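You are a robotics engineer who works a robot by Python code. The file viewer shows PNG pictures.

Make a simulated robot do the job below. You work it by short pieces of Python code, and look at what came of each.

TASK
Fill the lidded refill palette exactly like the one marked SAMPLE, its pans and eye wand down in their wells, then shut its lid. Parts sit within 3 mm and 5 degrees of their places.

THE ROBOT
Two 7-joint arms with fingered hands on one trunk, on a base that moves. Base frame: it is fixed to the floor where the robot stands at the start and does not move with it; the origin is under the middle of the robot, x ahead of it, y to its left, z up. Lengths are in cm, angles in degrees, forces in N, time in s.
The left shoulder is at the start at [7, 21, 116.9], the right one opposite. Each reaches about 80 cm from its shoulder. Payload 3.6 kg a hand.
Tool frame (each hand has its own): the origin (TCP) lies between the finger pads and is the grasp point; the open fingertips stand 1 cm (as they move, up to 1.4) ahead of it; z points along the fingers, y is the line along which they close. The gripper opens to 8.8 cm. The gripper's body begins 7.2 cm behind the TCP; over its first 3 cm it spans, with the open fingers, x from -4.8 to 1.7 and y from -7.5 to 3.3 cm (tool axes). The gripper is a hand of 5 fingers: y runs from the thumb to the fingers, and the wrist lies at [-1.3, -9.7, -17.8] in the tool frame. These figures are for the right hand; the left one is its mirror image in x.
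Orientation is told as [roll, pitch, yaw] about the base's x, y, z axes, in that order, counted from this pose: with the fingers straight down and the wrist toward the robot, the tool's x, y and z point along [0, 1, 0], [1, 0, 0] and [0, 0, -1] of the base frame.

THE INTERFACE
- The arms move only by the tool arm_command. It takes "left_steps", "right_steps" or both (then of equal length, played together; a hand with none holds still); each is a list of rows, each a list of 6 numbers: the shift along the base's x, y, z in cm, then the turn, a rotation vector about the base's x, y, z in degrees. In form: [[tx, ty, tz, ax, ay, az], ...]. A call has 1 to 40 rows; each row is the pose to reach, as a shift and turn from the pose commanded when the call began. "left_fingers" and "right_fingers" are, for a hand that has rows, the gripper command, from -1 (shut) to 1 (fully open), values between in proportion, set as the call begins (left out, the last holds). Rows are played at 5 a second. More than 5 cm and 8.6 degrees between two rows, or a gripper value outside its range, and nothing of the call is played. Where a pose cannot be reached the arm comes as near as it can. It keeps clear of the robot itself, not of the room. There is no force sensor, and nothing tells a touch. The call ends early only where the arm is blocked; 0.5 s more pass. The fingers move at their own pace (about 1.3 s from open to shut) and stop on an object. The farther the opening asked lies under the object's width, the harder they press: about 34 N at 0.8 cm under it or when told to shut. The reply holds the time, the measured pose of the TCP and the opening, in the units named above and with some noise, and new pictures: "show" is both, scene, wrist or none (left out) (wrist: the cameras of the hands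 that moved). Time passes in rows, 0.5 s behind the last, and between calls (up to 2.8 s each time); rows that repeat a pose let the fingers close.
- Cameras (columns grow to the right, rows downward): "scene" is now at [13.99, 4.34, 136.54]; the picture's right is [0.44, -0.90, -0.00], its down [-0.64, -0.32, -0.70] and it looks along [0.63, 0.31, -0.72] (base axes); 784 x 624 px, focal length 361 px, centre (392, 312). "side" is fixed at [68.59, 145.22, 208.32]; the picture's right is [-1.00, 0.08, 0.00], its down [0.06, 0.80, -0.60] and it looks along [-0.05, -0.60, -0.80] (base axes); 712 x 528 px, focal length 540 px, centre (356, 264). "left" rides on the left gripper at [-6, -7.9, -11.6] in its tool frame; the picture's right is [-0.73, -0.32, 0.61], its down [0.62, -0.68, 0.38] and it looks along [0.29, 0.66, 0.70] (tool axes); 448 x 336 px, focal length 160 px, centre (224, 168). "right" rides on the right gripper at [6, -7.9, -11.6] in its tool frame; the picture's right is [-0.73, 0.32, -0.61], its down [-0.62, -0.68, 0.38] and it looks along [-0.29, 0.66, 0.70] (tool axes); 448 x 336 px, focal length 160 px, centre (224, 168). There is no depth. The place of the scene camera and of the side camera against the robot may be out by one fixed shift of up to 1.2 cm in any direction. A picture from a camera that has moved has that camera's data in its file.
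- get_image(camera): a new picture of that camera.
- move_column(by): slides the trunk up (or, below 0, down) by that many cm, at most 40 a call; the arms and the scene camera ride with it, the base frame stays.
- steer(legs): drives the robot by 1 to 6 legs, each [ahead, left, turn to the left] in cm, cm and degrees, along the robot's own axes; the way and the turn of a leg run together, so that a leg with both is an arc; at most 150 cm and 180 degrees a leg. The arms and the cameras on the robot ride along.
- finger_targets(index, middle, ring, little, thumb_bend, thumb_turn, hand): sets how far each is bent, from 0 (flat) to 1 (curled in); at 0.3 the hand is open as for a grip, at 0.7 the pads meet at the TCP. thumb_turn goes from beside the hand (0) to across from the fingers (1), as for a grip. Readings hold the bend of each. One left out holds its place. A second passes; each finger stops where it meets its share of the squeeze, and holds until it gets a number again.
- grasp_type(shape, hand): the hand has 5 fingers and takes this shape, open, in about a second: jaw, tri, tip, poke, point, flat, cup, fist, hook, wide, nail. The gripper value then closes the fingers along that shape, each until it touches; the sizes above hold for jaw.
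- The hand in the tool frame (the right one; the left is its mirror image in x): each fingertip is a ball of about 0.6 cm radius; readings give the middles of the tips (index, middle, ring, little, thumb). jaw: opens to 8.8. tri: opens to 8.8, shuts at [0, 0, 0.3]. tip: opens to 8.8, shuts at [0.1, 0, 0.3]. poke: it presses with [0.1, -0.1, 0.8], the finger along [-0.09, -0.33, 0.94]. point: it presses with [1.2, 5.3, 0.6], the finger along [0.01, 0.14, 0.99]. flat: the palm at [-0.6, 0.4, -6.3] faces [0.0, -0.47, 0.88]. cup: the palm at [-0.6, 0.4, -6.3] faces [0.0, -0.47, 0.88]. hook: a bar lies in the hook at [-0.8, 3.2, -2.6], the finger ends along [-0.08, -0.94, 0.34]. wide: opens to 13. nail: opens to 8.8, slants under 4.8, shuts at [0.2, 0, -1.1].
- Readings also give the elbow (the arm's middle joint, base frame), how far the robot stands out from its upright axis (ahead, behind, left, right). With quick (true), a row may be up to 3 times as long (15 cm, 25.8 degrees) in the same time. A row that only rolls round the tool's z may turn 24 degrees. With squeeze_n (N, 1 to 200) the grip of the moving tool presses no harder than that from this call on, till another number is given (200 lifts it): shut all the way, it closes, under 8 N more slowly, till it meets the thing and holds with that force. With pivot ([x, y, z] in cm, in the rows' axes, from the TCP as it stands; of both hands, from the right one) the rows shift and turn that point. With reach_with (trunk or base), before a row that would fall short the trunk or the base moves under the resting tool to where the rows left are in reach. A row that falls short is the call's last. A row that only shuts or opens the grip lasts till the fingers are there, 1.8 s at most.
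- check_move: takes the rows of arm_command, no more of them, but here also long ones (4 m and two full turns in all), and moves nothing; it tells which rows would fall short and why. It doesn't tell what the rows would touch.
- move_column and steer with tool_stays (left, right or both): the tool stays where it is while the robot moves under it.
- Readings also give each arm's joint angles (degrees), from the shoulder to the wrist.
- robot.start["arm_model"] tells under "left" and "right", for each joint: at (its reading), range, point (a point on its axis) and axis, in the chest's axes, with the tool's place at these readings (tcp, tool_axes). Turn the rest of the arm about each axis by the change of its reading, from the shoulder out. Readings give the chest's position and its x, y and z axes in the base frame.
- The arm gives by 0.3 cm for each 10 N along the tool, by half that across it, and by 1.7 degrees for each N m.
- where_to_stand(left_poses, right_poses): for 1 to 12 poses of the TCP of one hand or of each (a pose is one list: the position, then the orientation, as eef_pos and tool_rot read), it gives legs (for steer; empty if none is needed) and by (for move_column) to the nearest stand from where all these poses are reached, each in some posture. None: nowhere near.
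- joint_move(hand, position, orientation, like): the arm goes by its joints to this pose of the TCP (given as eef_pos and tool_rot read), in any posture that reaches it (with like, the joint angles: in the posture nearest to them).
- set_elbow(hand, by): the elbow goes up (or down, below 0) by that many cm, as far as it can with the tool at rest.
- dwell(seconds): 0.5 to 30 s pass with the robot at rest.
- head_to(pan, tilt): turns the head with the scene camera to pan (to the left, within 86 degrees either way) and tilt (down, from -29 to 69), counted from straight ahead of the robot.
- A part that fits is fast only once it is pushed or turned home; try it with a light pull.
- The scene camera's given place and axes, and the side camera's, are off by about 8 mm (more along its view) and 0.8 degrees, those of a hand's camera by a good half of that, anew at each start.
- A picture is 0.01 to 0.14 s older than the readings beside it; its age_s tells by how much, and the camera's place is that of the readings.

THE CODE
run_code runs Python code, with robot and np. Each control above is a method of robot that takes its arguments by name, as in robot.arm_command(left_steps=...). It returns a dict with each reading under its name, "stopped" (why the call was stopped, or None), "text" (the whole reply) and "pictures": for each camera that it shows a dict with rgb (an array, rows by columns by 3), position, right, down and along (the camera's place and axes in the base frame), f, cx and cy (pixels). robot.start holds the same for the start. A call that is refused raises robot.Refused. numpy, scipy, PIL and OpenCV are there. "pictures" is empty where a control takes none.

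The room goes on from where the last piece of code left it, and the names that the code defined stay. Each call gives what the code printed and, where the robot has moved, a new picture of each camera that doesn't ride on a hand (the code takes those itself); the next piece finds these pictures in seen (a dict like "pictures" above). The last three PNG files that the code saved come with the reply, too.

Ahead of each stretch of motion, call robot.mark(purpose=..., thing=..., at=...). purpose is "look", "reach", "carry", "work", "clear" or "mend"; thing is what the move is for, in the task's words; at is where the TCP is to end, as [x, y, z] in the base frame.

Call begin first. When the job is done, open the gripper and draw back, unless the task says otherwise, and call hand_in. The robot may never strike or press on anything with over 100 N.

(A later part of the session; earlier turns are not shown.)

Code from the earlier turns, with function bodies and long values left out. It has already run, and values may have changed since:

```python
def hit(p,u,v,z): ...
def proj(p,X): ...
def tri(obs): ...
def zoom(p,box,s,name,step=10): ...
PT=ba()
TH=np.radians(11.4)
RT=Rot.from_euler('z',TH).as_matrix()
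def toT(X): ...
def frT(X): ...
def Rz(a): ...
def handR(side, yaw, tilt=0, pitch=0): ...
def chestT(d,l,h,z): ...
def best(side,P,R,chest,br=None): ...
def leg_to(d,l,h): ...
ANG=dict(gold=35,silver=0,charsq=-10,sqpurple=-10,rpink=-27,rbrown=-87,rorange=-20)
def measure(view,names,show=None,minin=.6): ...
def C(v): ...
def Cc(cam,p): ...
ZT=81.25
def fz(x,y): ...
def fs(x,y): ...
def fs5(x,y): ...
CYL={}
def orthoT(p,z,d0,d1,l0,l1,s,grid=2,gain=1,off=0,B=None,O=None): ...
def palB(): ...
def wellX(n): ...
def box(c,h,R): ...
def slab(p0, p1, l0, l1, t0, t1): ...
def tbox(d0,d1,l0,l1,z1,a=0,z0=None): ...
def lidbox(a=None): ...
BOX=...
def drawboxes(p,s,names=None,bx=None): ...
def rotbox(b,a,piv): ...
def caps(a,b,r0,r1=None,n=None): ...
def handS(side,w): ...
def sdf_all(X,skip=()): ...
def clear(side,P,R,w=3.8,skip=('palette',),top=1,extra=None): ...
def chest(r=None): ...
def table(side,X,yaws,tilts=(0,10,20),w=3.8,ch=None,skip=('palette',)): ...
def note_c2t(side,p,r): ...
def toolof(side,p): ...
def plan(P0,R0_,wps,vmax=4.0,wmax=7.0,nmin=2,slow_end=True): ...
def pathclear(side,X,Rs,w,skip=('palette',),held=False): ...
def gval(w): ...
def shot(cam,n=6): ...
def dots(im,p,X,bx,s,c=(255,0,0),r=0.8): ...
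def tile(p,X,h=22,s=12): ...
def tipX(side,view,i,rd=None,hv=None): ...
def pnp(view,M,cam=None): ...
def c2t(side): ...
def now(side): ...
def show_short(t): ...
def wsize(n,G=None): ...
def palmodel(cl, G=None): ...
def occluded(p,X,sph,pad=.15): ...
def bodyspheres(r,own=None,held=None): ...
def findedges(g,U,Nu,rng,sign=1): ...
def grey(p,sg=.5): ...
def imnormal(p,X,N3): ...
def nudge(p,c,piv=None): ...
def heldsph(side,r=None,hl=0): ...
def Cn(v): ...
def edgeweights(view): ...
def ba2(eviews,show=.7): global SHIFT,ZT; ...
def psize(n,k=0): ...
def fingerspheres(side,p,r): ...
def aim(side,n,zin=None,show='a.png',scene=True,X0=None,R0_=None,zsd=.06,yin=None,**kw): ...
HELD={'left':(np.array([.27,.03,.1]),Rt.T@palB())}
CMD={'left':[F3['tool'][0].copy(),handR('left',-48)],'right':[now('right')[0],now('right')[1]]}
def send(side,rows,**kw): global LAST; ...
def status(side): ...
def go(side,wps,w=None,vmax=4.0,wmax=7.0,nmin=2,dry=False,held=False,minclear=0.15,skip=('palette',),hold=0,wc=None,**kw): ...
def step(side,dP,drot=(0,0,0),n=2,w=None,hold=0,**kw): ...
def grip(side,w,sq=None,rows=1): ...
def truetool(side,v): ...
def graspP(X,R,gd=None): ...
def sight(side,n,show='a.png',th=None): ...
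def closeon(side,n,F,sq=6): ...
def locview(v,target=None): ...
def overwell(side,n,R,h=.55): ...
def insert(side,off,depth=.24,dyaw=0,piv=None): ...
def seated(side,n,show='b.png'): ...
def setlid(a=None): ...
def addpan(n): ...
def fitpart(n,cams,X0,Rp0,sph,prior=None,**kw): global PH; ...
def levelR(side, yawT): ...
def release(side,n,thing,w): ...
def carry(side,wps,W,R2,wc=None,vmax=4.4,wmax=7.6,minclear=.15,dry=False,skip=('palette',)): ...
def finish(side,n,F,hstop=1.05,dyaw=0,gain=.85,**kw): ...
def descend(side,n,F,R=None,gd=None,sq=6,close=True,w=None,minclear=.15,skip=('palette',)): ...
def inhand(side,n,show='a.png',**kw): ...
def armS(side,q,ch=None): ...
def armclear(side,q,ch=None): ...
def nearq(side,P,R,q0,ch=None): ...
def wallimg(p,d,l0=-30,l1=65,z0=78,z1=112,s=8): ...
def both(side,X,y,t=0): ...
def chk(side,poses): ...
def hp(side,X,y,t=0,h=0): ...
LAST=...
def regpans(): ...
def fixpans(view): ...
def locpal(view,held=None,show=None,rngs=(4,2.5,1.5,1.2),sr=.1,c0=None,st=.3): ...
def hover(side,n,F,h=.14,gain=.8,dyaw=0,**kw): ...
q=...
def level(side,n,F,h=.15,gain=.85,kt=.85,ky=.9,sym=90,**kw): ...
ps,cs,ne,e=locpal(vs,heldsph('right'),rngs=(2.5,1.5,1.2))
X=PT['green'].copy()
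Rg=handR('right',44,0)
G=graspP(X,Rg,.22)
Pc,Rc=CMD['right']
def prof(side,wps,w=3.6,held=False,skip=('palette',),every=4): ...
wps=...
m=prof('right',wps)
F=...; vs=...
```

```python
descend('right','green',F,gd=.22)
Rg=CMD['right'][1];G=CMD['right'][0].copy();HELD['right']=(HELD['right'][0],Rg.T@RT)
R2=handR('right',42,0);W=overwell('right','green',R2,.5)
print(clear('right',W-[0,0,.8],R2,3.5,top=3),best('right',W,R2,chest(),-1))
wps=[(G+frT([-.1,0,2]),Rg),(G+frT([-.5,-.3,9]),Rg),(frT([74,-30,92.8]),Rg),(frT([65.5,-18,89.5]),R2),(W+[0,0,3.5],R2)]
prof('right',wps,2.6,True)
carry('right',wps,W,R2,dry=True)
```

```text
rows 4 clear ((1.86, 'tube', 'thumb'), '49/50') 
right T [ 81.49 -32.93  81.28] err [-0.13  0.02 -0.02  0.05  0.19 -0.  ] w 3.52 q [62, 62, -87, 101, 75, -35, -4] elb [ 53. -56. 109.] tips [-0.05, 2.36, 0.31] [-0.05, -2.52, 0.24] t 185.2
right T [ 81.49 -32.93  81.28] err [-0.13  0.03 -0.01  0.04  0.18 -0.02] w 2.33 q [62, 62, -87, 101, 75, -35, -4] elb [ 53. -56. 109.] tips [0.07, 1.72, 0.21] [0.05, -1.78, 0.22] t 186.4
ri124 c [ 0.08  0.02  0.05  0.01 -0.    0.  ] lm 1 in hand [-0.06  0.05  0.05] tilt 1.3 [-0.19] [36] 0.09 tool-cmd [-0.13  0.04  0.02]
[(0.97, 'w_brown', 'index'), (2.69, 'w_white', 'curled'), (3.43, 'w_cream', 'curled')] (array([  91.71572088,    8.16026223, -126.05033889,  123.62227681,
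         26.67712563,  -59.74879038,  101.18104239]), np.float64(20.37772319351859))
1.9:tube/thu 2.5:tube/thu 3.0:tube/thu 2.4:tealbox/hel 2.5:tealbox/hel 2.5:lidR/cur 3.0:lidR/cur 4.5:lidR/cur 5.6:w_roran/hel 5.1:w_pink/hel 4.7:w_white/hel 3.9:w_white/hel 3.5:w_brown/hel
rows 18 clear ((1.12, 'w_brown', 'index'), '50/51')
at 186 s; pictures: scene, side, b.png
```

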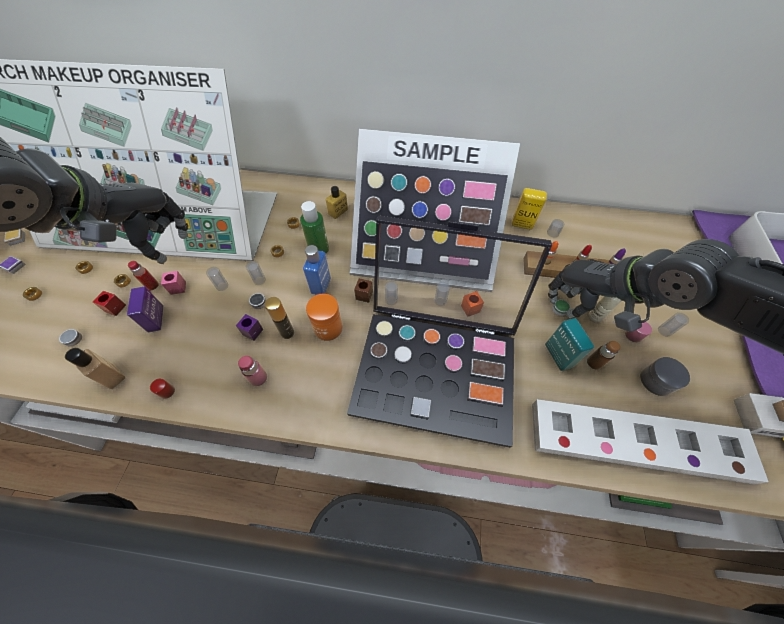

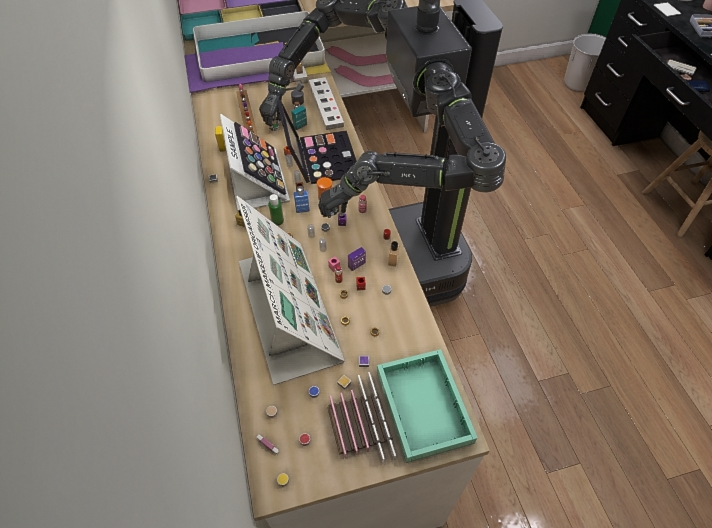

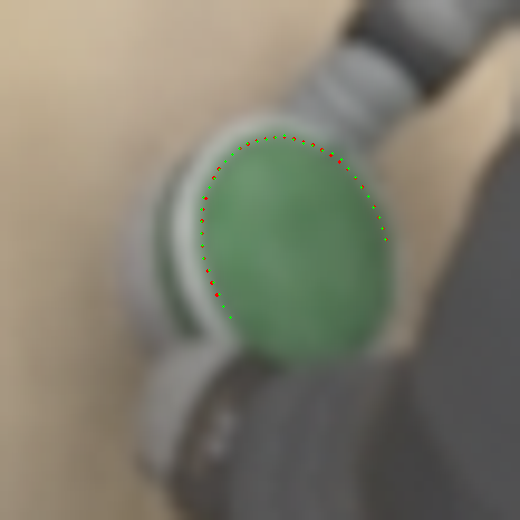

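```python
R2=handR('right',58,0);W=overwell('right','green',R2,.45)
wps=[(G+frT([-.1,0,2]),Rg),(G+frT([-.5,-.3,9]),Rg),(frT([74,-30,92.8]),handR('right',47,0)),(frT([65.5,-18,89.5]),R2),(W+[0,0,3.5],R2)]
assert prof('right',wps,2.6,True)>1.5
robot.mark(purpose='carry',thing='green pan',at=W.round(1).tolist())
carry('right',wps,W,R2)
F=aim('right','green',tiltsd=3);HELD['right']=F['hand']
```

```text
1.9:tube/thu 2.5:tube/thu 3.0:tube/thu 2.4:tealbox/hel 2.5:tealbox/hel 2.5:lidR/cur 2.9:lidR/cur 4.3:lidR/cur 5.6:w_roran/hel 5.1:w_pink/hel 4.7:w_white/hel 3.9:w_white/hel 3.5:w_brown/hel
rows 18 clear ((1.34, 'w_brown', 'held'), '50/51') 
right T [64.65 -3.05 82.7 ] err [ 0.04 -0.05 -0.01 -0.1   0.14 -0.17] w 2.23 q [56, 25, -92, 123, 31, -65, 45] elb [ 62. -41. 101.] tips [-0.04, 1.56, 0.33] [0.05, -1.78, 0.22] t 190.5
code13:23: RuntimeWarning: All-NaN slice encountered
  c=np.nanmedian(samp(p,X+(Q*np.array([.15,.3,.5])[:,None,None]).reshape(-1,2)@A.T),0) if col is None else np.array(col,float)
ri125 c[ 0.04  0.05  0.06 -0.02 -0.02  0.03] n1242 e0.13 | sc126 c[-0.03 -0.02 -0.01] n7219 e0.15
 bottom-well [ 0.01 -0.11  0.54] normal [0.028 0.007 1.   ] yaw 16.7 in hand [-0.06 -0.   -0.03] was [-0.06  0.05  0.05] g [-0.2  -0.18] [31, 14, 29, 15] rms 0.09 tool rel well [-0.   -0.07  1.7 ]
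at 191 s; pictures: scene, side, a.png
```

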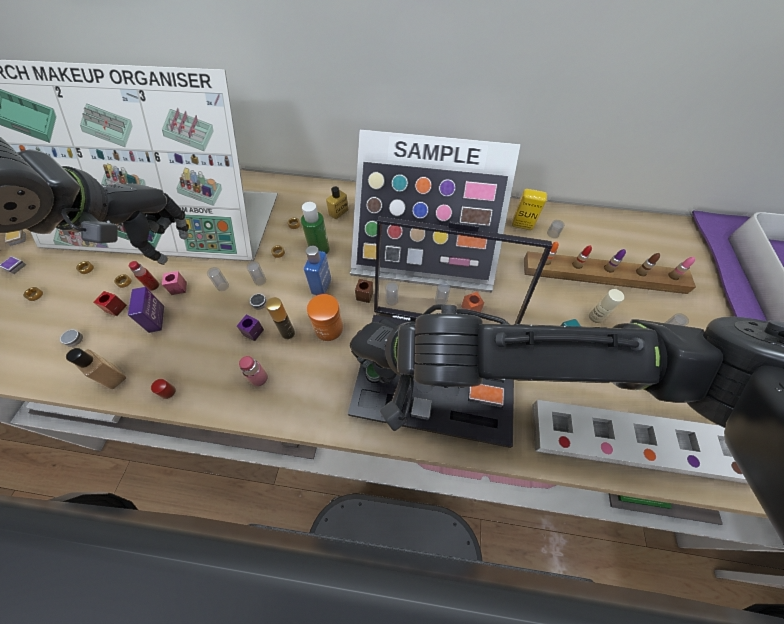

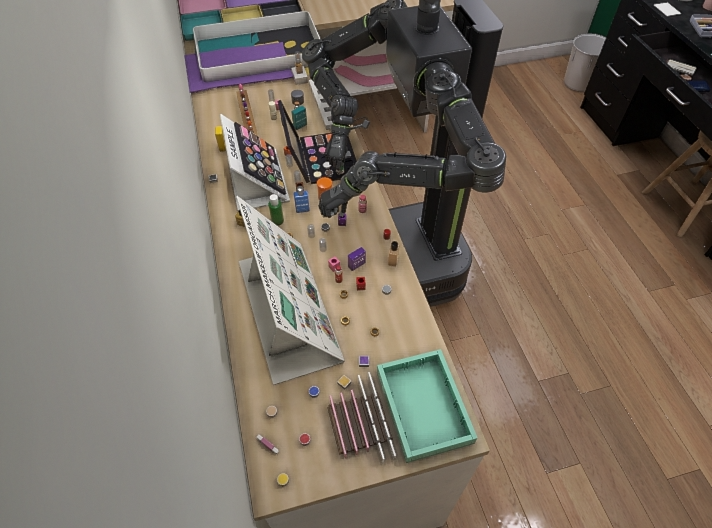

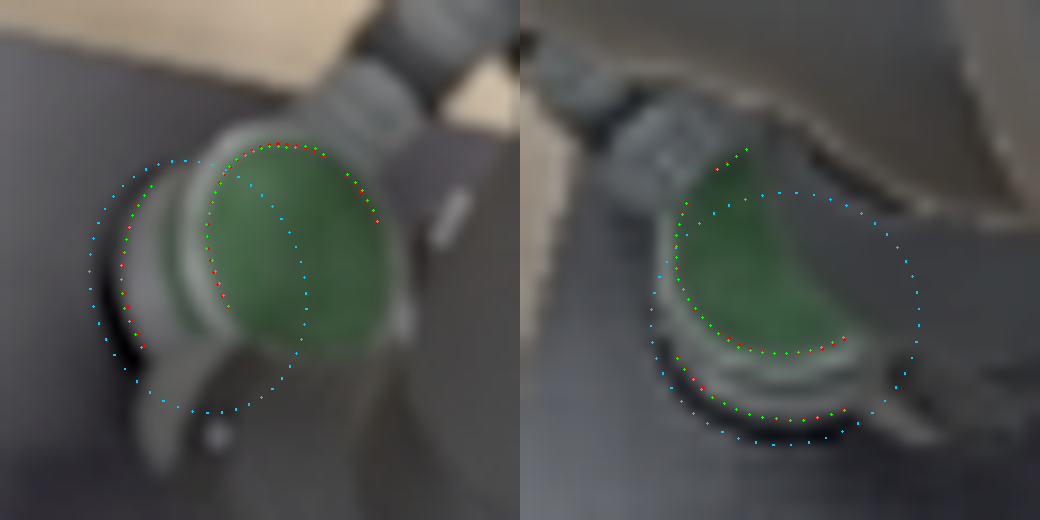

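```python
F=finish('right','green',F,1.0)
```

```text
right T [64.58 -2.95 82.13] err [-0.02 -0.05  0.12 -0.07  0.27 -0.1 ] w 2.23 q [56, 25, -92, 122, 30, -64, 45] elb [ 62. -41. 101.] tips [-0.04, 1.56, 0.33] [0.05, -1.78, 0.22] t 191.5
ri127 c[ 0.19  0.07 -0.   -0.02 -0.02  0.01] n1234 e0.12 | sc128 c[-0.03 -0.03 -0.01] n7212 e0.15
 bottom-well [-0.04  0.01 -0.01] normal [0.023 0.033 0.999] yaw 16.8 in hand [-0.05 -0.02 -0.06] was [-0.06 -0.   -0.03] g [-0.2  -0.15] [35, 30] rms 0.1 tool rel well [-0.05  0.1   1.13]
at 191 s; pictures: scene, side, a.png
```

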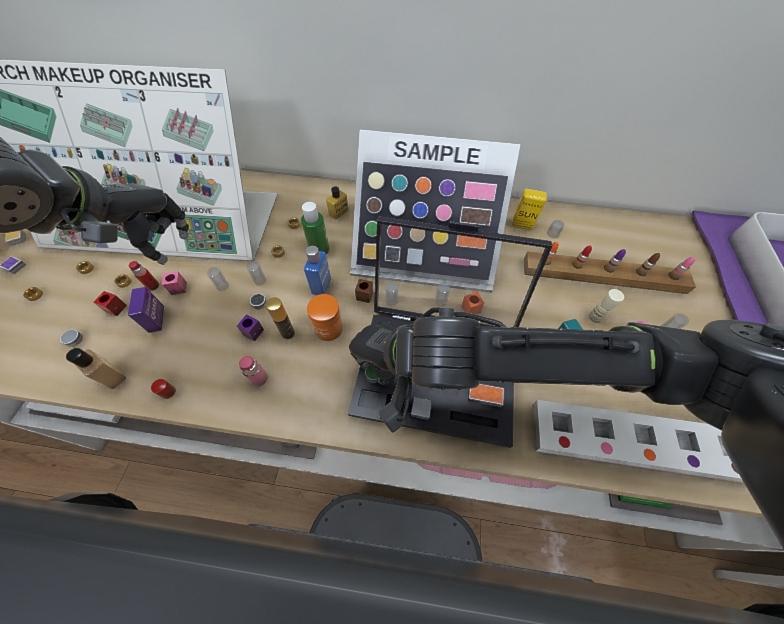

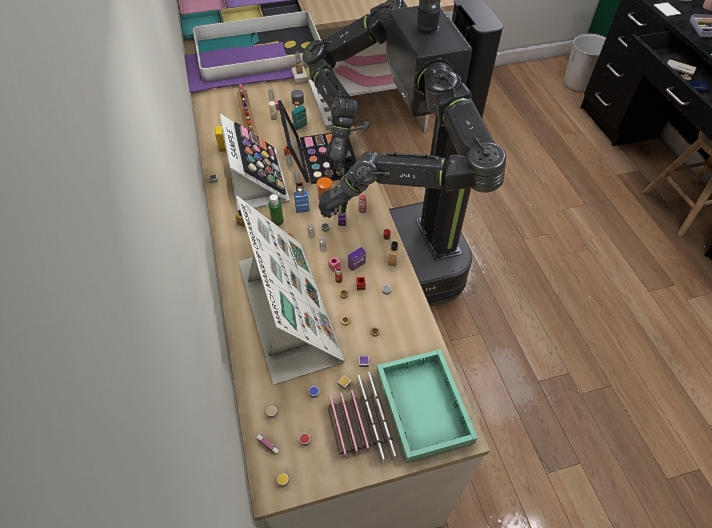

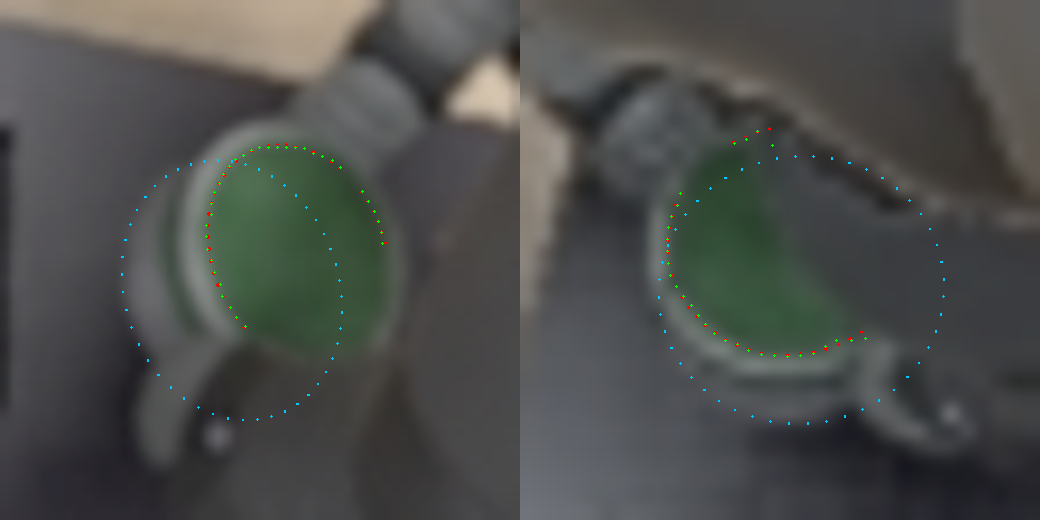

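```python
print(release('right','green','green pan',3.5))
```

```text
right T [64.59 -2.98 82.17] err [-0.01 -0.08  0.1  -0.08  0.24 -0.13] w 3.45 q [56, 25, -92, 122, 30, -64, 45] elb [ 62. -41. 100.] tips [0.04, 2.41, 0.23] [0.02, -2.39, 0.32] t 193.4
ri129 seated? top-well [-0.01  0.02  0.84] normal [0.044 0.011 0.999] yaw -0.0 [-0.2] [44] 0.08
True
at 193 s; pictures: scene, side, b.png
```

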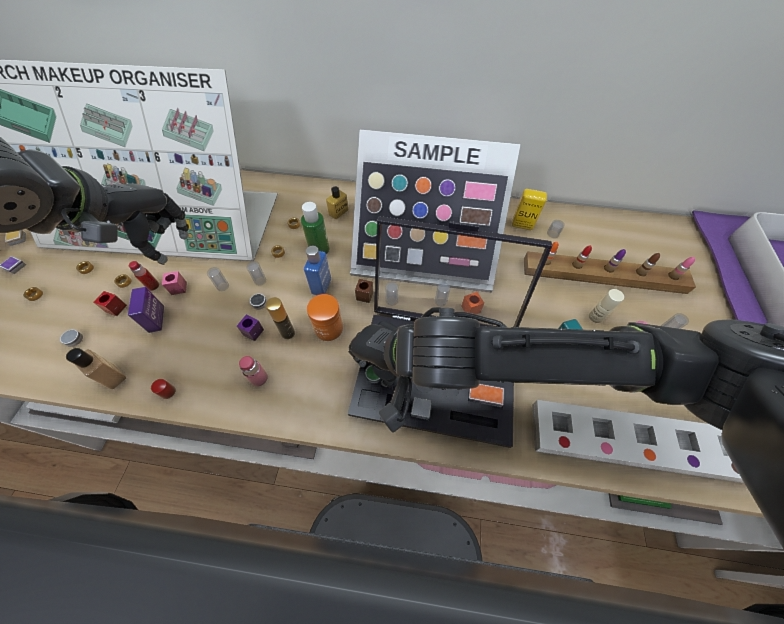

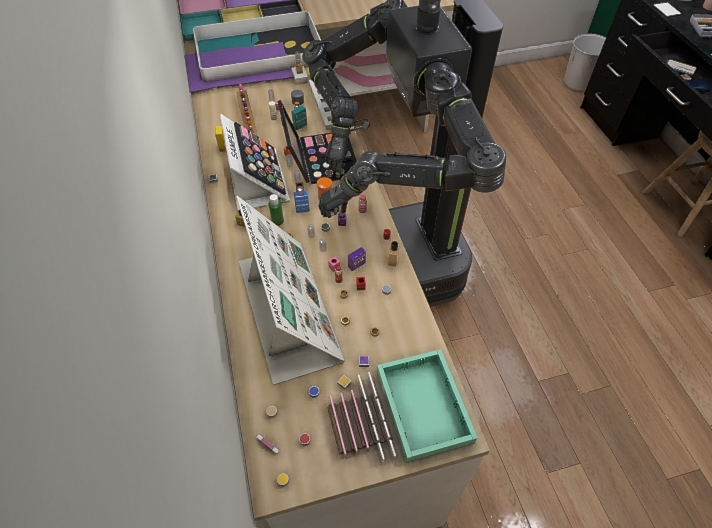

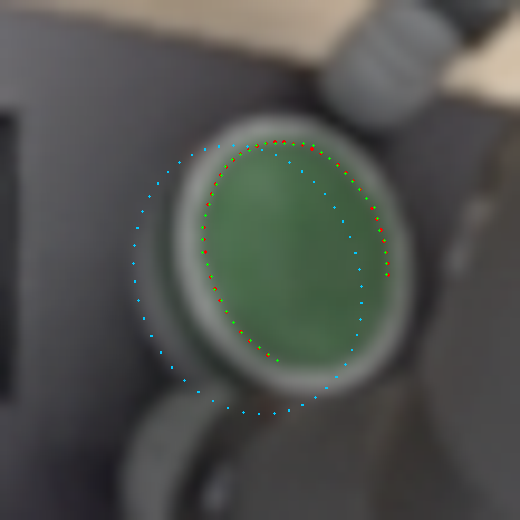

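```python
print(LAST['stands out'],LAST['robot x, y, heading'],LAST['chest position'])
PT['wand']=(PT['wandA']+PT['wandB'])/2
for n in ['gold','blue','red','tan','yellow','wand']: print(n,toT(PT[n]).round(1),ANG.get(n))
ch=chestT(42,55,0,117)
for n,sides in [('gold',['right','left']),('blue',['right','left']),('red',['right','left']),('tan',['right','left']),('yellow',['left']),('wand',['left','right'])]:
    X=PT[n].copy();X[2]=ZT
    for s in sides:
        print(n,s);table(s,X,[-53,-30,-10,10,37,60] if n not in('gold','wand') else [-53,37],tilts=(0,),ch=ch)
zoom(seen['side'],(225,330,490,520),5,'a.png',20)
```

```text
[48.0, 26.7, 58.4, 36.7] [32.23, -3.99, 11.7] [32.12, -3.64, 116.9]
gold [82.9 71.2 81.3] 35
blue [90.8 71.6 81.3] None
red [95.7 82.7 81.3] None
tan [102.1  74.   81.3] None
yellow [102.4  90.5  81.3] None
wand [104.4  81.7  81.3] None
gold right
  t 0 -53:1.2divide/th[-1] 37:1.5divide/th[22]
gold left
  t 0 -53:1.2divide/th[23] 37:0.6divide/cu[3]
blue right
  t 0 -53:1.2divide/th[-1] -30:1.8march/pa[-1] -10:1.4march/pa[6] 10:0.6march/pa[13] 37:-1.8march/fl[23] 60:-3.3march/fl[25]
blue left
  t 0 -53:1.2divide/th[40] -30:1.9divide/th[33] -10:1.9divide/cu[29] 10:1.5divide/cu[18] 37:-0.3march/ca[9] 60:-1.4march/fl[6]
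red right
  t 0 -53:3.2divide/cu[-1] -30:3.3divide/th[-1] -10:3.0divide/th[-1] 10:3.0divide/th[-1] 37:3.5divide/th[-1] 60:2.2march/wr[-1]
red left
  t 0 -53:3.9divide/th[46] -30:3.3divide/th[49] -10:3.0divide/th[42] 10:3.0divide/th[30] 37:3.5divide/th[17] 60:3.0divide/cu[10]
tan right
  t 0 -53:4.7wall/in[-1] -30:4.2wall/in[-1] -10:2.8march/wr[-1] 10:-0.6march/wr[-1] 37:-3.1march/wr[1] 60:-0.5march/wr[-1]
tan left
  t 0 -53:2.5wall/pa[45] -30:3.0wall/pa[47] -10:1.4march/ca[39] 10:1.7march/ca[29] 37:-2.4march/wr[18] 60:-2.3march/wr[12]
yellow left
  t 0 -53:2.2wall/pa[31] -30:2.7wall/pa[48] -10:3.5wall/pa[50] 10:3.8wall/in[41] 37:4.0wall/in[27] 60:4.4wall/ca[17]
wand left
  t 0 -53:0.2wall/pa[38] 37:2.0wall/in[23]
wand right
  t 0 -53:2.4wall/in[-1] 37:0.5wall/pa[-1]
at 193 s; pictures: a.png
```

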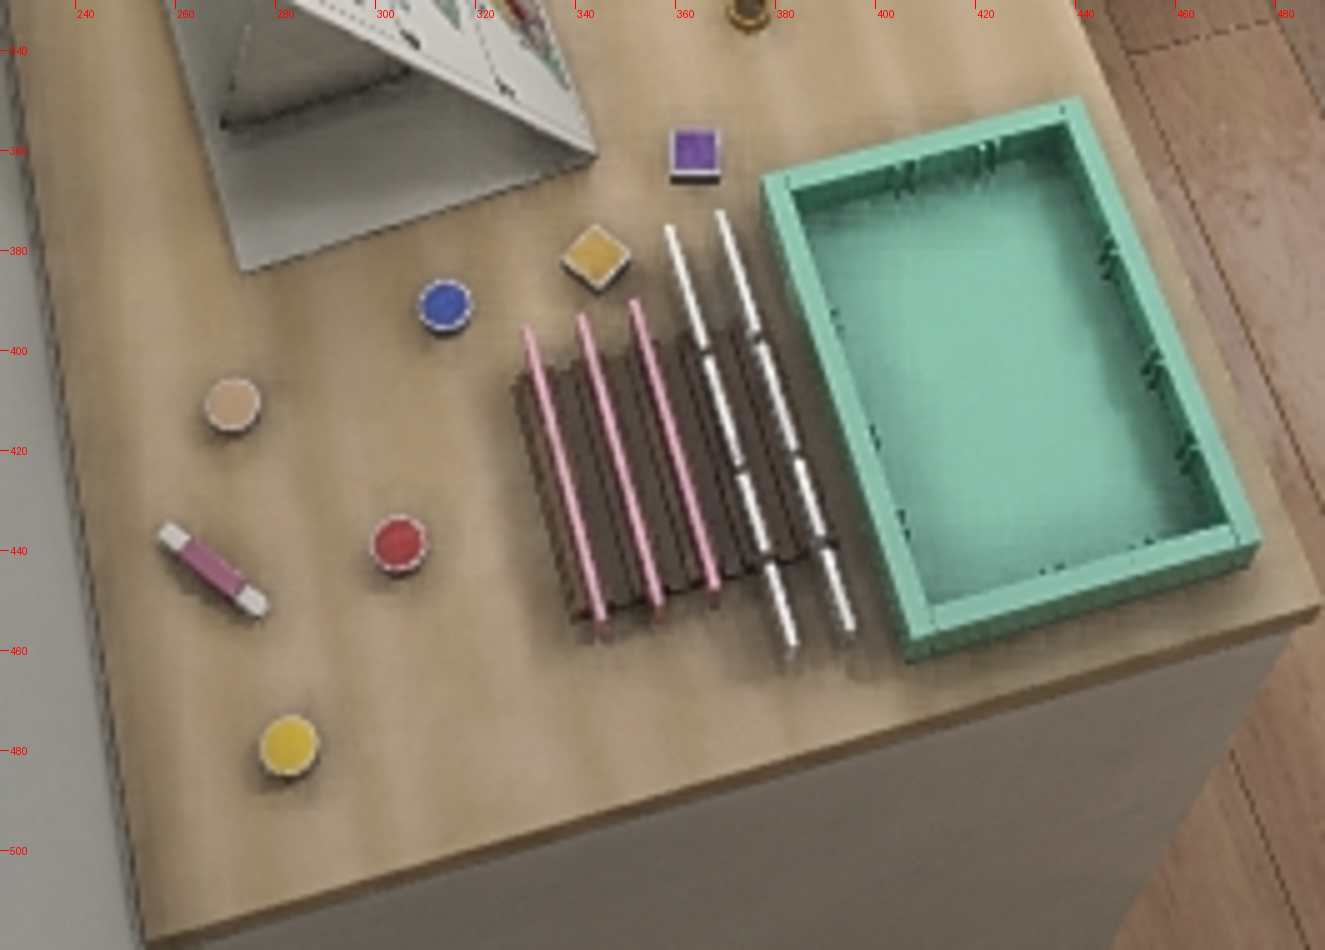

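```python
for st in [(42,64),(46,65)]:
    ch=chestT(*st,0,117);print('STAND',st)
    for n,s,ys in [('gold','right',[37]),('blue','right',[-20,-10,0,10]),('red','right',[0,20,37,55]),('tan','left',[-45,-30,-15]),('yellow','left',[-45,-30,-15]),('wand','left',[-53,37])]:
        X=PT[n].copy();X[2]=ZT;print(n,s,end='');table(s,X,ys,tilts=(0,),ch=ch)
def rob(): 
    x,y,a=LAST['robot x, y, heading'];return np.r_[toT(np.array([x,y,0]))[:2],a-np.degrees(TH)]
def driveclear(goal,poses=None,qs=None,held=(False,False),n=30,w=3.6,dz=0):
    r0=rob();cp,cR=chest();res={}
    for k,s in enumerate(('left','right')):
        P,R=(poses or {}).get(s,CMD[s]);q=(qs or {}).get(s,LAST[s+'_joint angles']);out=[]
        for t in np.linspace(0,1,n):
            r=r0+(np.array(goal)-r0)*t;Rd=Rz(r[2]-r0[2]);o0=frT([*r0[:2],0]);o=frT([*r[:2],dz])
            c=clear(s,o+Rd@(P-o0),Rd@R,w,(),extra=np.array([[0,0,.5,1.4]]) if held[k] else None);a=armclear(s,np.array(q),(o+Rd@(cp-o0),Rd@cR))
            out.append((c,a,round(t,2)))
        print(s,'hand',min((o[0],o[2]) for o in out),'arm',min((o[1],o[2]) for o in out),'ends',toT(o+Rd@(P-o0)).round(1))
print(rob())
Pc,Rc=CMD['right'];Rp=handR('right',42,0);Pp=frT([64,-12,94])
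q=nearq('right',Pp,Rp,np.array(LAST['right_joint angles']));print(q.round())
driveclear((45,65,0),{'right':(Pp,Rp)},{'right':q})
wps=[(Pc+[0,0,3],Rc),(Pp,Rp)];prof('right',wps);go('right',wps,dry=True);
```

```text
STAND (42, 64)
gold right  t 0 37:1.5divide/th[26]
blue right  t 0 -20:1.6march/pa[12] -10:1.4march/pa[15] 0:1.1march/pa[19] 10:0.6march/pa[22]
red right  t 0 0:3.0divide/th[5] 20:3.1divide/th[12] 37:3.5divide/th[15] 55:2.6march/wr[16]
tan left  t 0 -45:2.6wall/pa[47] -30:3.0wall/pa[44] -15:2.1march/ca[38]
yellow left  t 0 -45:2.3wall/pa[46] -30:2.7wall/pa[48] -15:3.3wall/pa[46]
wand left  t 0 -53:0.2wall/pa[45] 37:2.0wall/in[20]
STAND (46, 65)
gold right  t 0 37:1.5divide/th[22]
blue right  t 0 -20:1.6march/pa[11] -10:1.4march/pa[13] 0:1.1march/pa[16] 10:0.6march/pa[19]
red right  t 0 0:3.0divide/th[8] 20:3.1divide/th[16] 37:3.5divide/th[20] 55:2.6march/wr[22]
tan left  t 0 -45:2.6wall/pa[46] -30:3.0wall/pa[41] -15:2.1march/ca[34]
yellow left  t 0 -45:2.3wall/pa[47] -30:2.7wall/pa[49] -15:3.3wall/pa[44]
wand left  t 0 -53:0.2wall/pa[46] 37:2.0wall/in[17]
[ 30.80548717 -10.28177807   0.3       ]
Traceback (most recent call last):
  File "code106", line 18, in <module>
    q=nearq('right',Pp,Rp,np.array(LAST['right_joint angles']));print(q.round())
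                                                                      ^^^^^^^
AttributeError: 'NoneType' object has no attribute 'round'
at 193 s; pictures: none, as the robot has not moved
```

```python
Rp=handR('right',45,0);Pp=frT([69,-2.5,93.5])
q=nearq('right',Pp,Rp,np.array(LAST['right_joint angles']));print(q.round())
driveclear((43.5,64,0),{'right':(Pp,Rp)},{'right':q})
wps=[(Pc+[0,0,3],Rc),(Pp,Rp)];prof('right',wps);go('right',wps,dry=True);
print(leg_to(43.5,64,0))
print(LAST['text'][:1500])
```

```text
[ 68.  21. -81. 124.  43. -80.  55.]
left hand ((4.78, 'march', 'index'), np.float64(0.55)) arm ((20.0, 'foundation'), np.float64(0.1)) ends [ 86.9 101.1  95. ]
right hand ((3.69, 'mascara', 'thumb'), np.float64(0.24)) arm ((5.5, 'lidL'), np.float64(0.52)) ends [81.7 71.6 93.5]
0.4:w_green/thu 0.7:w_green/thu 1.4:w_green/thu 2.3:w_green/thu 3.1:w_green/thu 4.0:w_green/thu 4.9:w_green/thu 5.5:jar/ind 5.6:jar/ind 5.8:jar/ind 6.2:jar/ind 6.3:lidT/cur 6.1:lidT/cur
rows 6 clear ((0.34, 'w_green', 'thumb'), '0/50') 
[12.888953067994446, 74.24837420378242, -0.29999999999999893]
time_s: 193.4
left_eef_pos: [67.44, 41.22, 94.87]
left_tool_rot: [0.0, 0.2, 1.4]
left_width: 3.33
left_shape: tip
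left_bend: [0.53, 0.93, 0.95, 0.96, 0.55, 1.0]
left_fingertips: [[0.01, 2.45, 0.44], [0.76, -0.31, -3.93], [2.07, -0.51, -4.48], [3.0, -0.7, -5.17], [0.0, -2.41, 0.33]]
left_joint angles: [78.6, 93.5, -87.3, 123.6, 69.5, -48.4, 27.3]
left_elbow: [29.52, 48.68, 116.84]
right_eef_pos: [64.06, 9.83, 82.16]
right_tool_rot: [0.0, 0.1, 69.2]
right_width: 3.45
right_shape: tip
right_bend: [0.53, 0.93, 0.95, 0.96, 0.54, 1.0]
right_fingertips: [[0.04, 2.41, 0.23], [-0.71, -0.28, -4.05], [-2.1, -0.66, -4.75], [-3.2, -0.69, -5.14], [0.02, -2.39, 0.32]]
right_joint angles: [55.8, 24.7, -92.3, 121.8, 29.9, -64.5, 44.8]
right_elbow: [68.78, -28.15, 100.28]
right joints allow a turn about the tool's z of: [20.0, -170.0]
trunk travel left (down, up): [-70.5, 23.5]
robot x, y, heading: [32.23, -3.99, 11.7]
stands out: [48.0, 26.7, 58.4, 36.7]
chest position: [32.12, -3.64, 116.9]
chest axes: [[0.9793, 0.2023, -0.002], [-0.2023, 0.9793, -0.0013], [0.0017, 0.0017, 1.0]]
head pan, tilt: [8.0, 58.0]
at 193 s; pictures: scene, side
```

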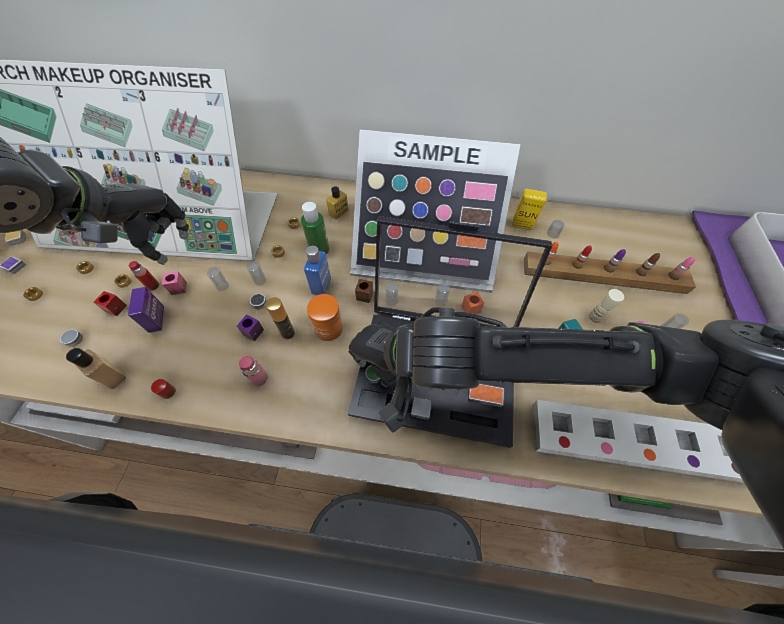

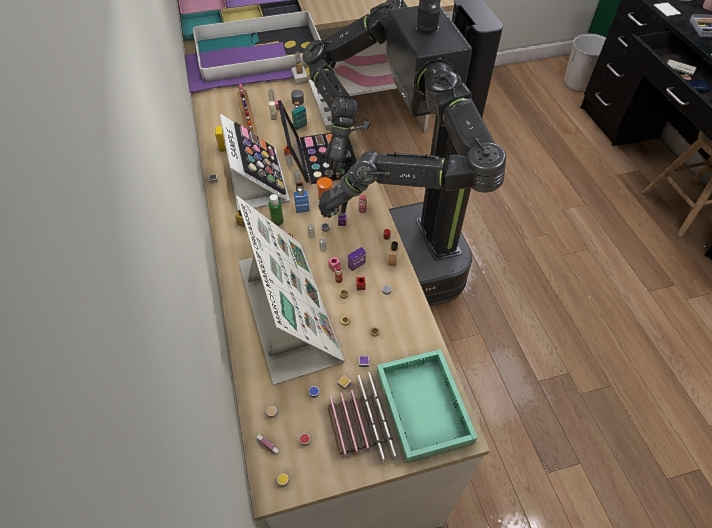

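```python
robot.mark(purpose='clear',thing='green pan',at=Pp.round(1).tolist())
go('right',wps)
vs=shot('scene',8);fixpans(vs)
def drive(d,l,h=0):
    global LAST
    LAST=robot.steer(legs=[leg_to(d,l,h)])
    for s in('left','right'): CMD[s]=list(now(s))
    print('stopped',LAST['stopped'],'robot',rob().round(2),'t',LAST['time_s']);status('left');status('right')
Xg=PT['gold'].copy()
robot.mark(purpose='reach',thing='gold square pan',at=Xg.round(1).tolist())
drive(43.5,64,0)
```

```text
rows 6 clear ((0.34, 'w_green', 'thumb'), '0/50') 
right T [68.9  -2.4  93.43] err [-0.1   0.1  -0.07 -0.03 -0.03  0.09] w 3.47 q [79, 21, -91, 124, 46, -73, 63] elb [ 67. -39. 111.] tips [0.04, 2.41, 0.23] [0.02, -2.39, 0.32] t 195.2
{'brown': [-0.1, -0.02], 'orange': [0.03, -0.04], 'rbrown': [-0.0, -0.0], 'rorange': [0.02, 0.05], 'pink': [-0.02, -0.05], 'teal': [-0.07, 0.03], 'purple': [-0.04, -0.01], 'white': [-0.04, 0.04], 'silver': [0.02, -0.06], 'green': [-0.03, 0.02]}
stopped None robot [43.62 63.26 -0.4 ] t 199.4
left T [87.62 99.84 94.77] err [ 0.26  0.02 -0.2   0.05  0.16  0.16] w 3.33 q [79, 94, -87, 124, 69, -49, 28] elb [ 52. 115. 117.] tips [0.01, 2.45, 0.44] [0.0, -2.41, 0.33] t 199.4
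right T [81.87 70.28 93.44] err [-0.1   0.1  -0.07 -0.03 -0.03  0.09] w 3.47 q [79, 22, -91, 125, 46, -73, 63] elb [ 79.  34. 111.] tips [0.04, 2.41, 0.23] [0.02, -2.39, 0.32] t 199.4
at 199 s; pictures: scene, side
```

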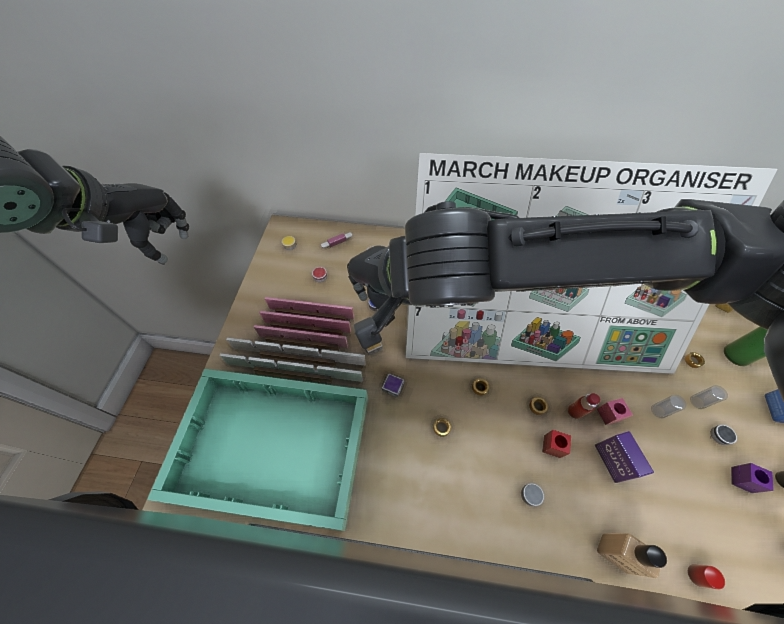

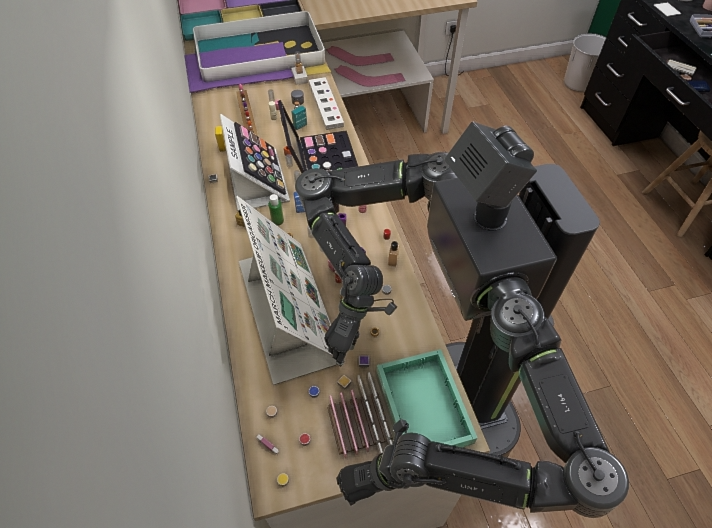

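```python
vR=shot('right',8);vL=shot('left',8);vS=shot('scene',8);vD=shot('side',8);print(vR,vL,vS,vD)
zoom(C(vR),(0,0,448,336),3,'a.png',20);zoom(C(vL),(0,0,448,336),3,'b.png',20);zoom(C(vS),(200,190,460,420),5,'c.png',20)
```

```text
ri131 le132 sc133 si134
at 199 s; pictures: a.png, b.png, c.png
```

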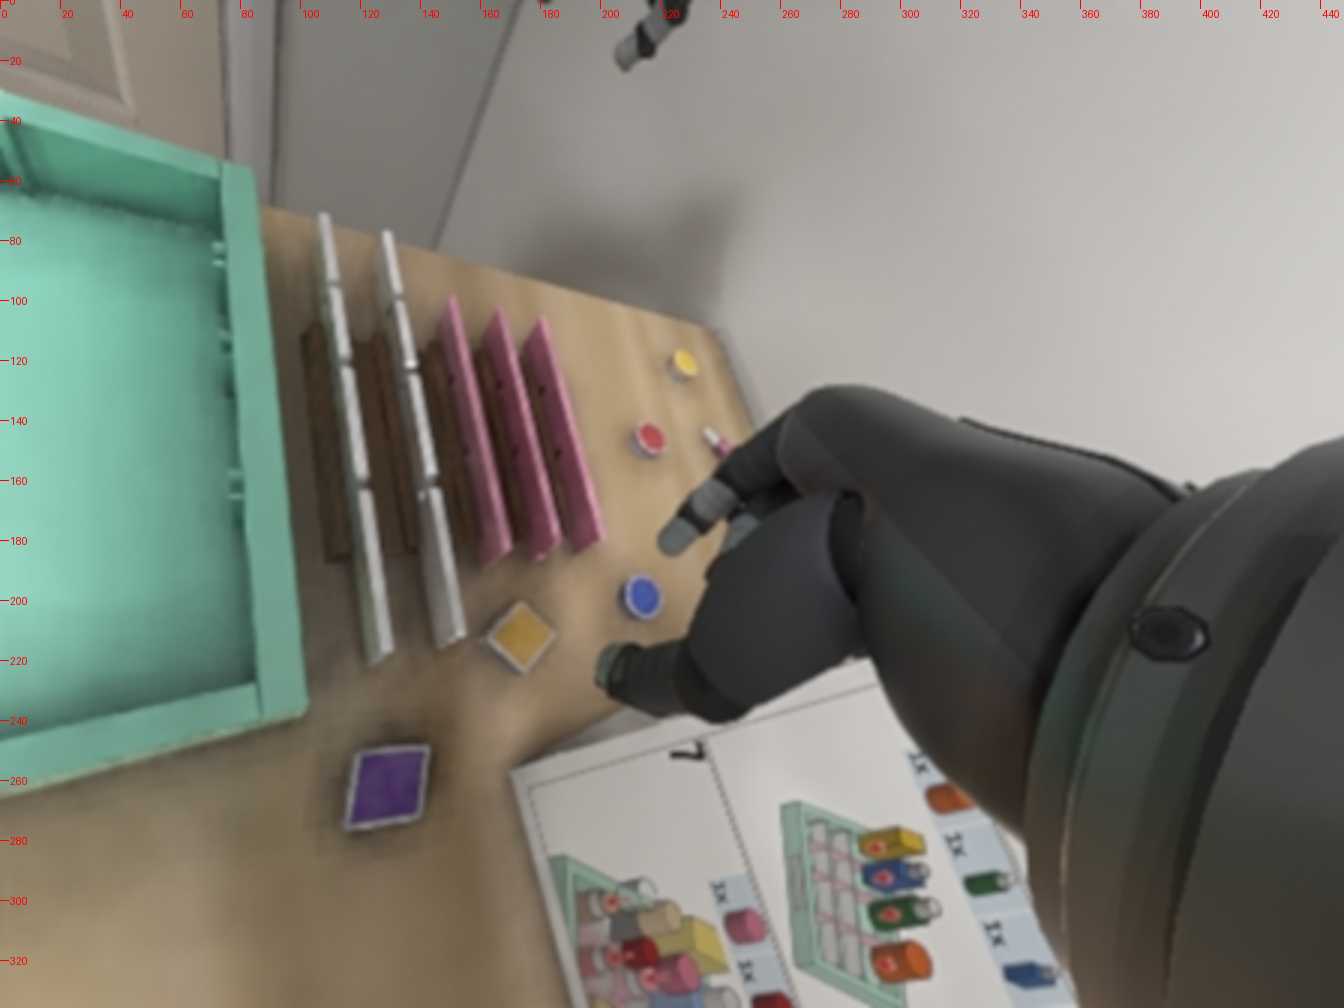

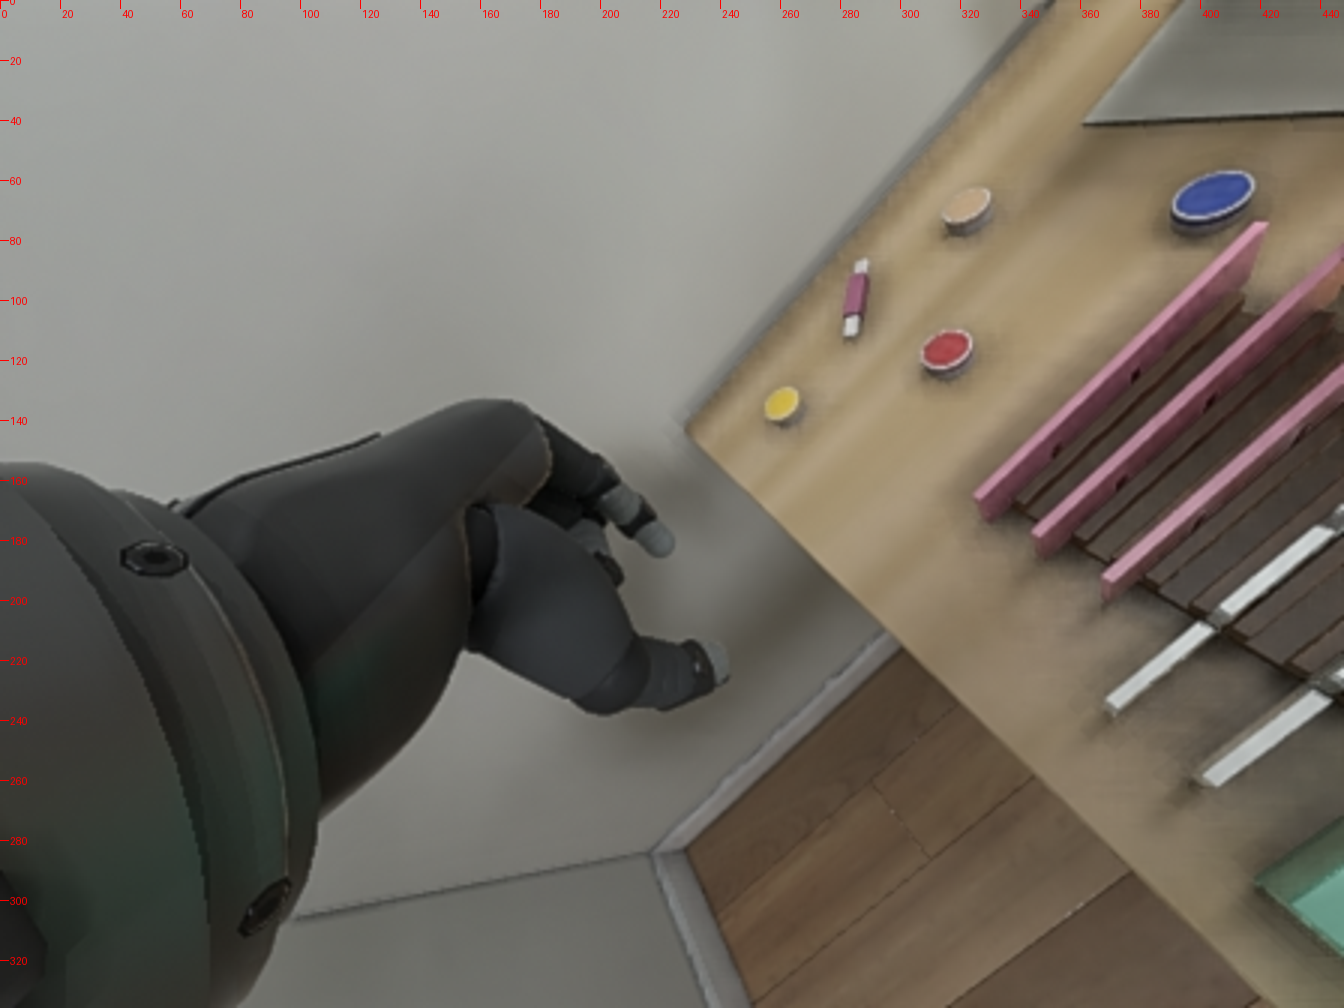

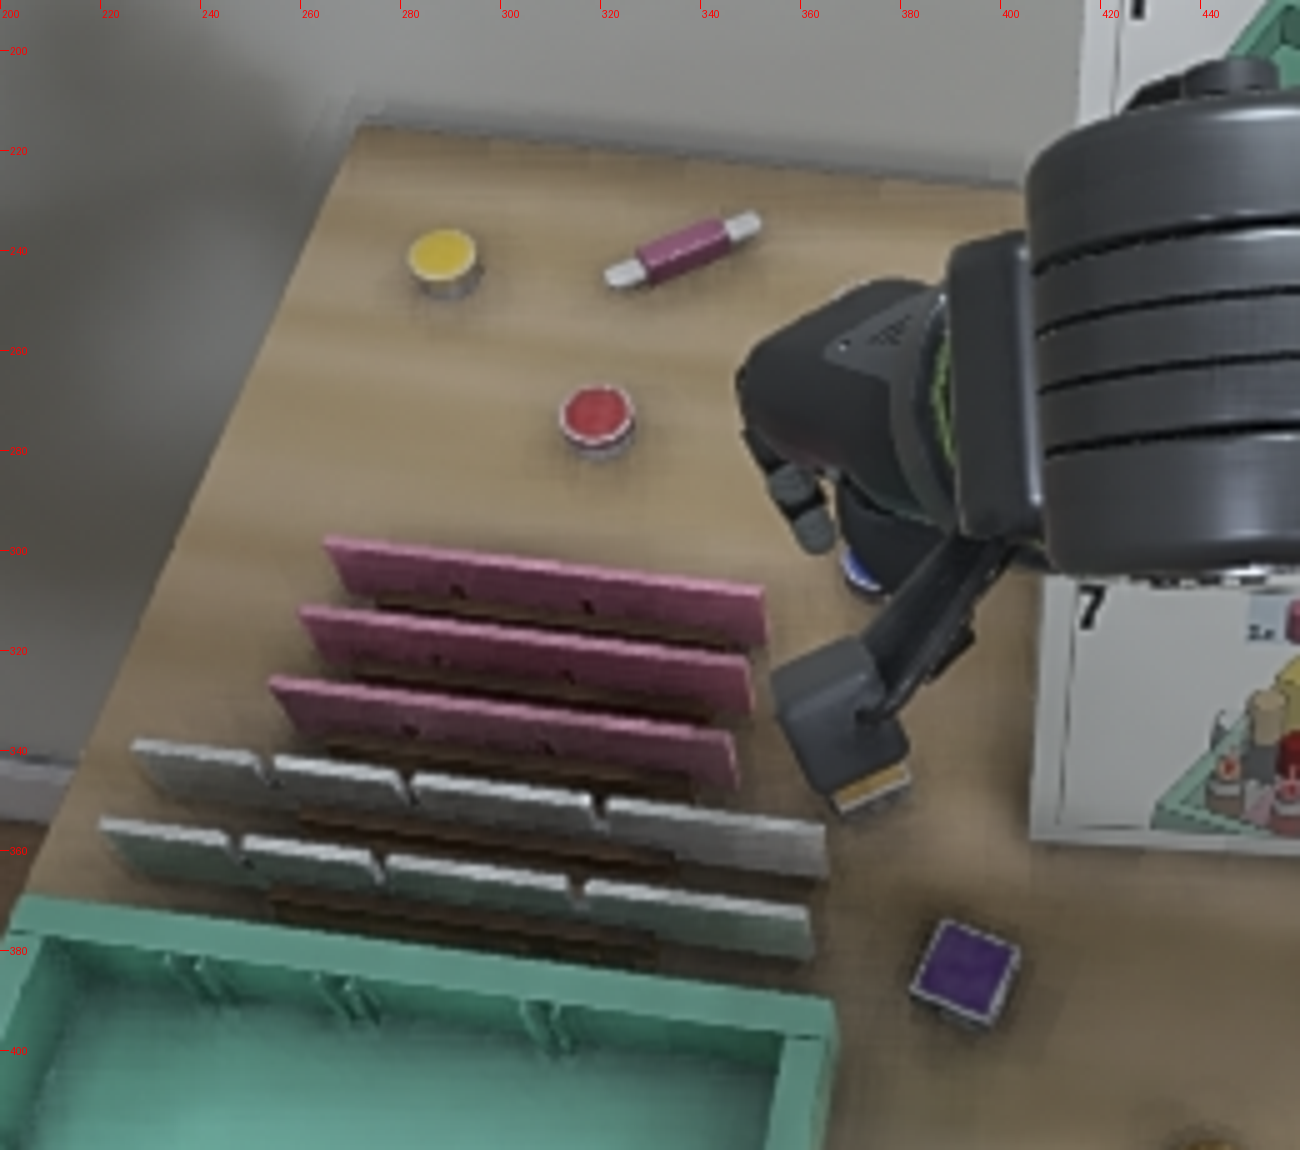

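```python
pS,pR,pL,pD=C(vS),C(vR),C(vL),C(vD)
pts={'p1r':((352.6,308),(200,179.3)),'p1l':((265.4,298),(180.3,106.3)),'p2r':((349.6,322.2),(185,181)),'p2l':((260.4,311.8),(166,103)),'p3r':((346,337),(169.3,182)),'p3l':((254.6,326),(150.3,99)),'w1r':((364.6,355.6),(152.7,213)),'w1l':((227,339),(129,77)),'w2r':((361.6,372.2),(128.3,218.3)),'w2l':((220.4,354.4),(108,71)),'mb':((406.4,357.6),(170.3,257))}
for k,(a,b) in pts.items():
    X,e=tri([(pS,*a),(pR,*b)]);print(k,toT(X).round(2),np.round(e,2),toT(hit(pS,*a,83.3)).round(2))
for v in (vR,vL,vS,vD):
    M=measure(v,['gold','blue','red','tan','yellow','purplesq' if 'purplesq' in PT else 'gold'])
    print(v,{k:(toT(hit(C(v),*proj(C(v),f['X']),ZT)).round(2).tolist()[:2],round(f.get('th',0),1)) for k,f in M.items()})
print(list(PT))
drawboxes(pS,3,bx=(140,130,560,540)).save('a.png');drawboxes(pR,3).save('b.png')
```

```text
p1r [88.09 75.23 82.52] [0.13 0.13] [87.72 75.   83.3 ]
p1l [87.47 89.58 83.56] [0.1 0.1] [87.74 89.72 83.3 ]
p2r [83.72 74.55 85.3 ] [0.15 0.15] [85.01 74.97 83.3 ]
p2l [84.62 89.41 83.78] [0.11 0.11] [85.02 89.68 83.3 ]
p3r [81.21 74.58 85.49] [0.01 0.01] [82.31 75.02 83.3 ]
p3l [81.95 89.42 83.88] [0.08 0.08] [82.33 89.74 83.3 ]
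w1r [78.42 71.22 85.82] [0.06 0.06] [79.56 71.62 83.3 ]
w1l [79.27 92.88 83.88] [0. 0.] [79.53 93.2  83.3 ]
w2r [76.21 71.34 84.92] [0.04 0.04] [76.86 71.61 83.3 ]
w2l [76.6  92.85 83.92] [0.04 0.04] [76.89 93.23 83.3 ]
mb [81.29 65.36 80.54] [0.06 0.06] [80.06 65.31 83.3 ]
ri131 {'gold': ([82.82, 71.21], np.float64(32.6)), 'blue': ([90.86, 71.63], np.float64(0.0)), 'red': ([95.68, 82.87], np.float64(-0.0)), 'yellow': ([102.27, 90.42], np.float64(-0.0))}
le132 {'blue': ([90.89, 71.93], np.float64(0.0)), 'red': ([95.7, 83.03], np.float64(0.0))}
sc133 {'red': ([95.7, 82.83], np.float64(-0.0)), 'yellow': ([102.5, 90.53], np.float64(-0.0))}
si134 {'gold': ([82.88, 71.38], np.float64(36.6)), 'blue': ([90.84, 71.63], np.float64(-0.0)), 'red': ([95.67, 82.75], np.float64(0.0)), 'tan': ([102.15, 73.98], np.float64(0.0)), 'yellow': ([102.41, 90.46], np.float64(0.0))}
['brown', 'char_r', 'cream', 'gold', 'green', 'grey', 'lTL', 'lTR', 'mBL', 'mBR', 'mTR', 'orange', 'pBL', 'pBR', 'pFL', 'pFR', 'pink', 'purple', 'rbrown', 'rorange', 'rpink', 'sBL', 'sTL', 'sTR', 's_brown', 's_cream', 's_gold', 's_green', 's_orange', 's_purple', 's_rorange', 's_rpink', 's_silver', 's_tan', 's_teal', 's_yellow', 'silver', 'sqpurple', 'teal', 'charsq', 'blue', 'red', 'tan', 'yellow', 'wandA', 'wandB', 'white', 's_white', 's_blue', 's_pink', 's_red', 's_charsq', 's_rbrown', 'w_brown', 'w_orange', 'w_cream', 'w_rbrown', 'w_rpink', 'w_rorange', 'w_pink', 'w_teal', 'w_purple', 'w_white', 'w_silver', 'wand', 'w_green']
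at 199 s; pictures: a.png, b.png
```

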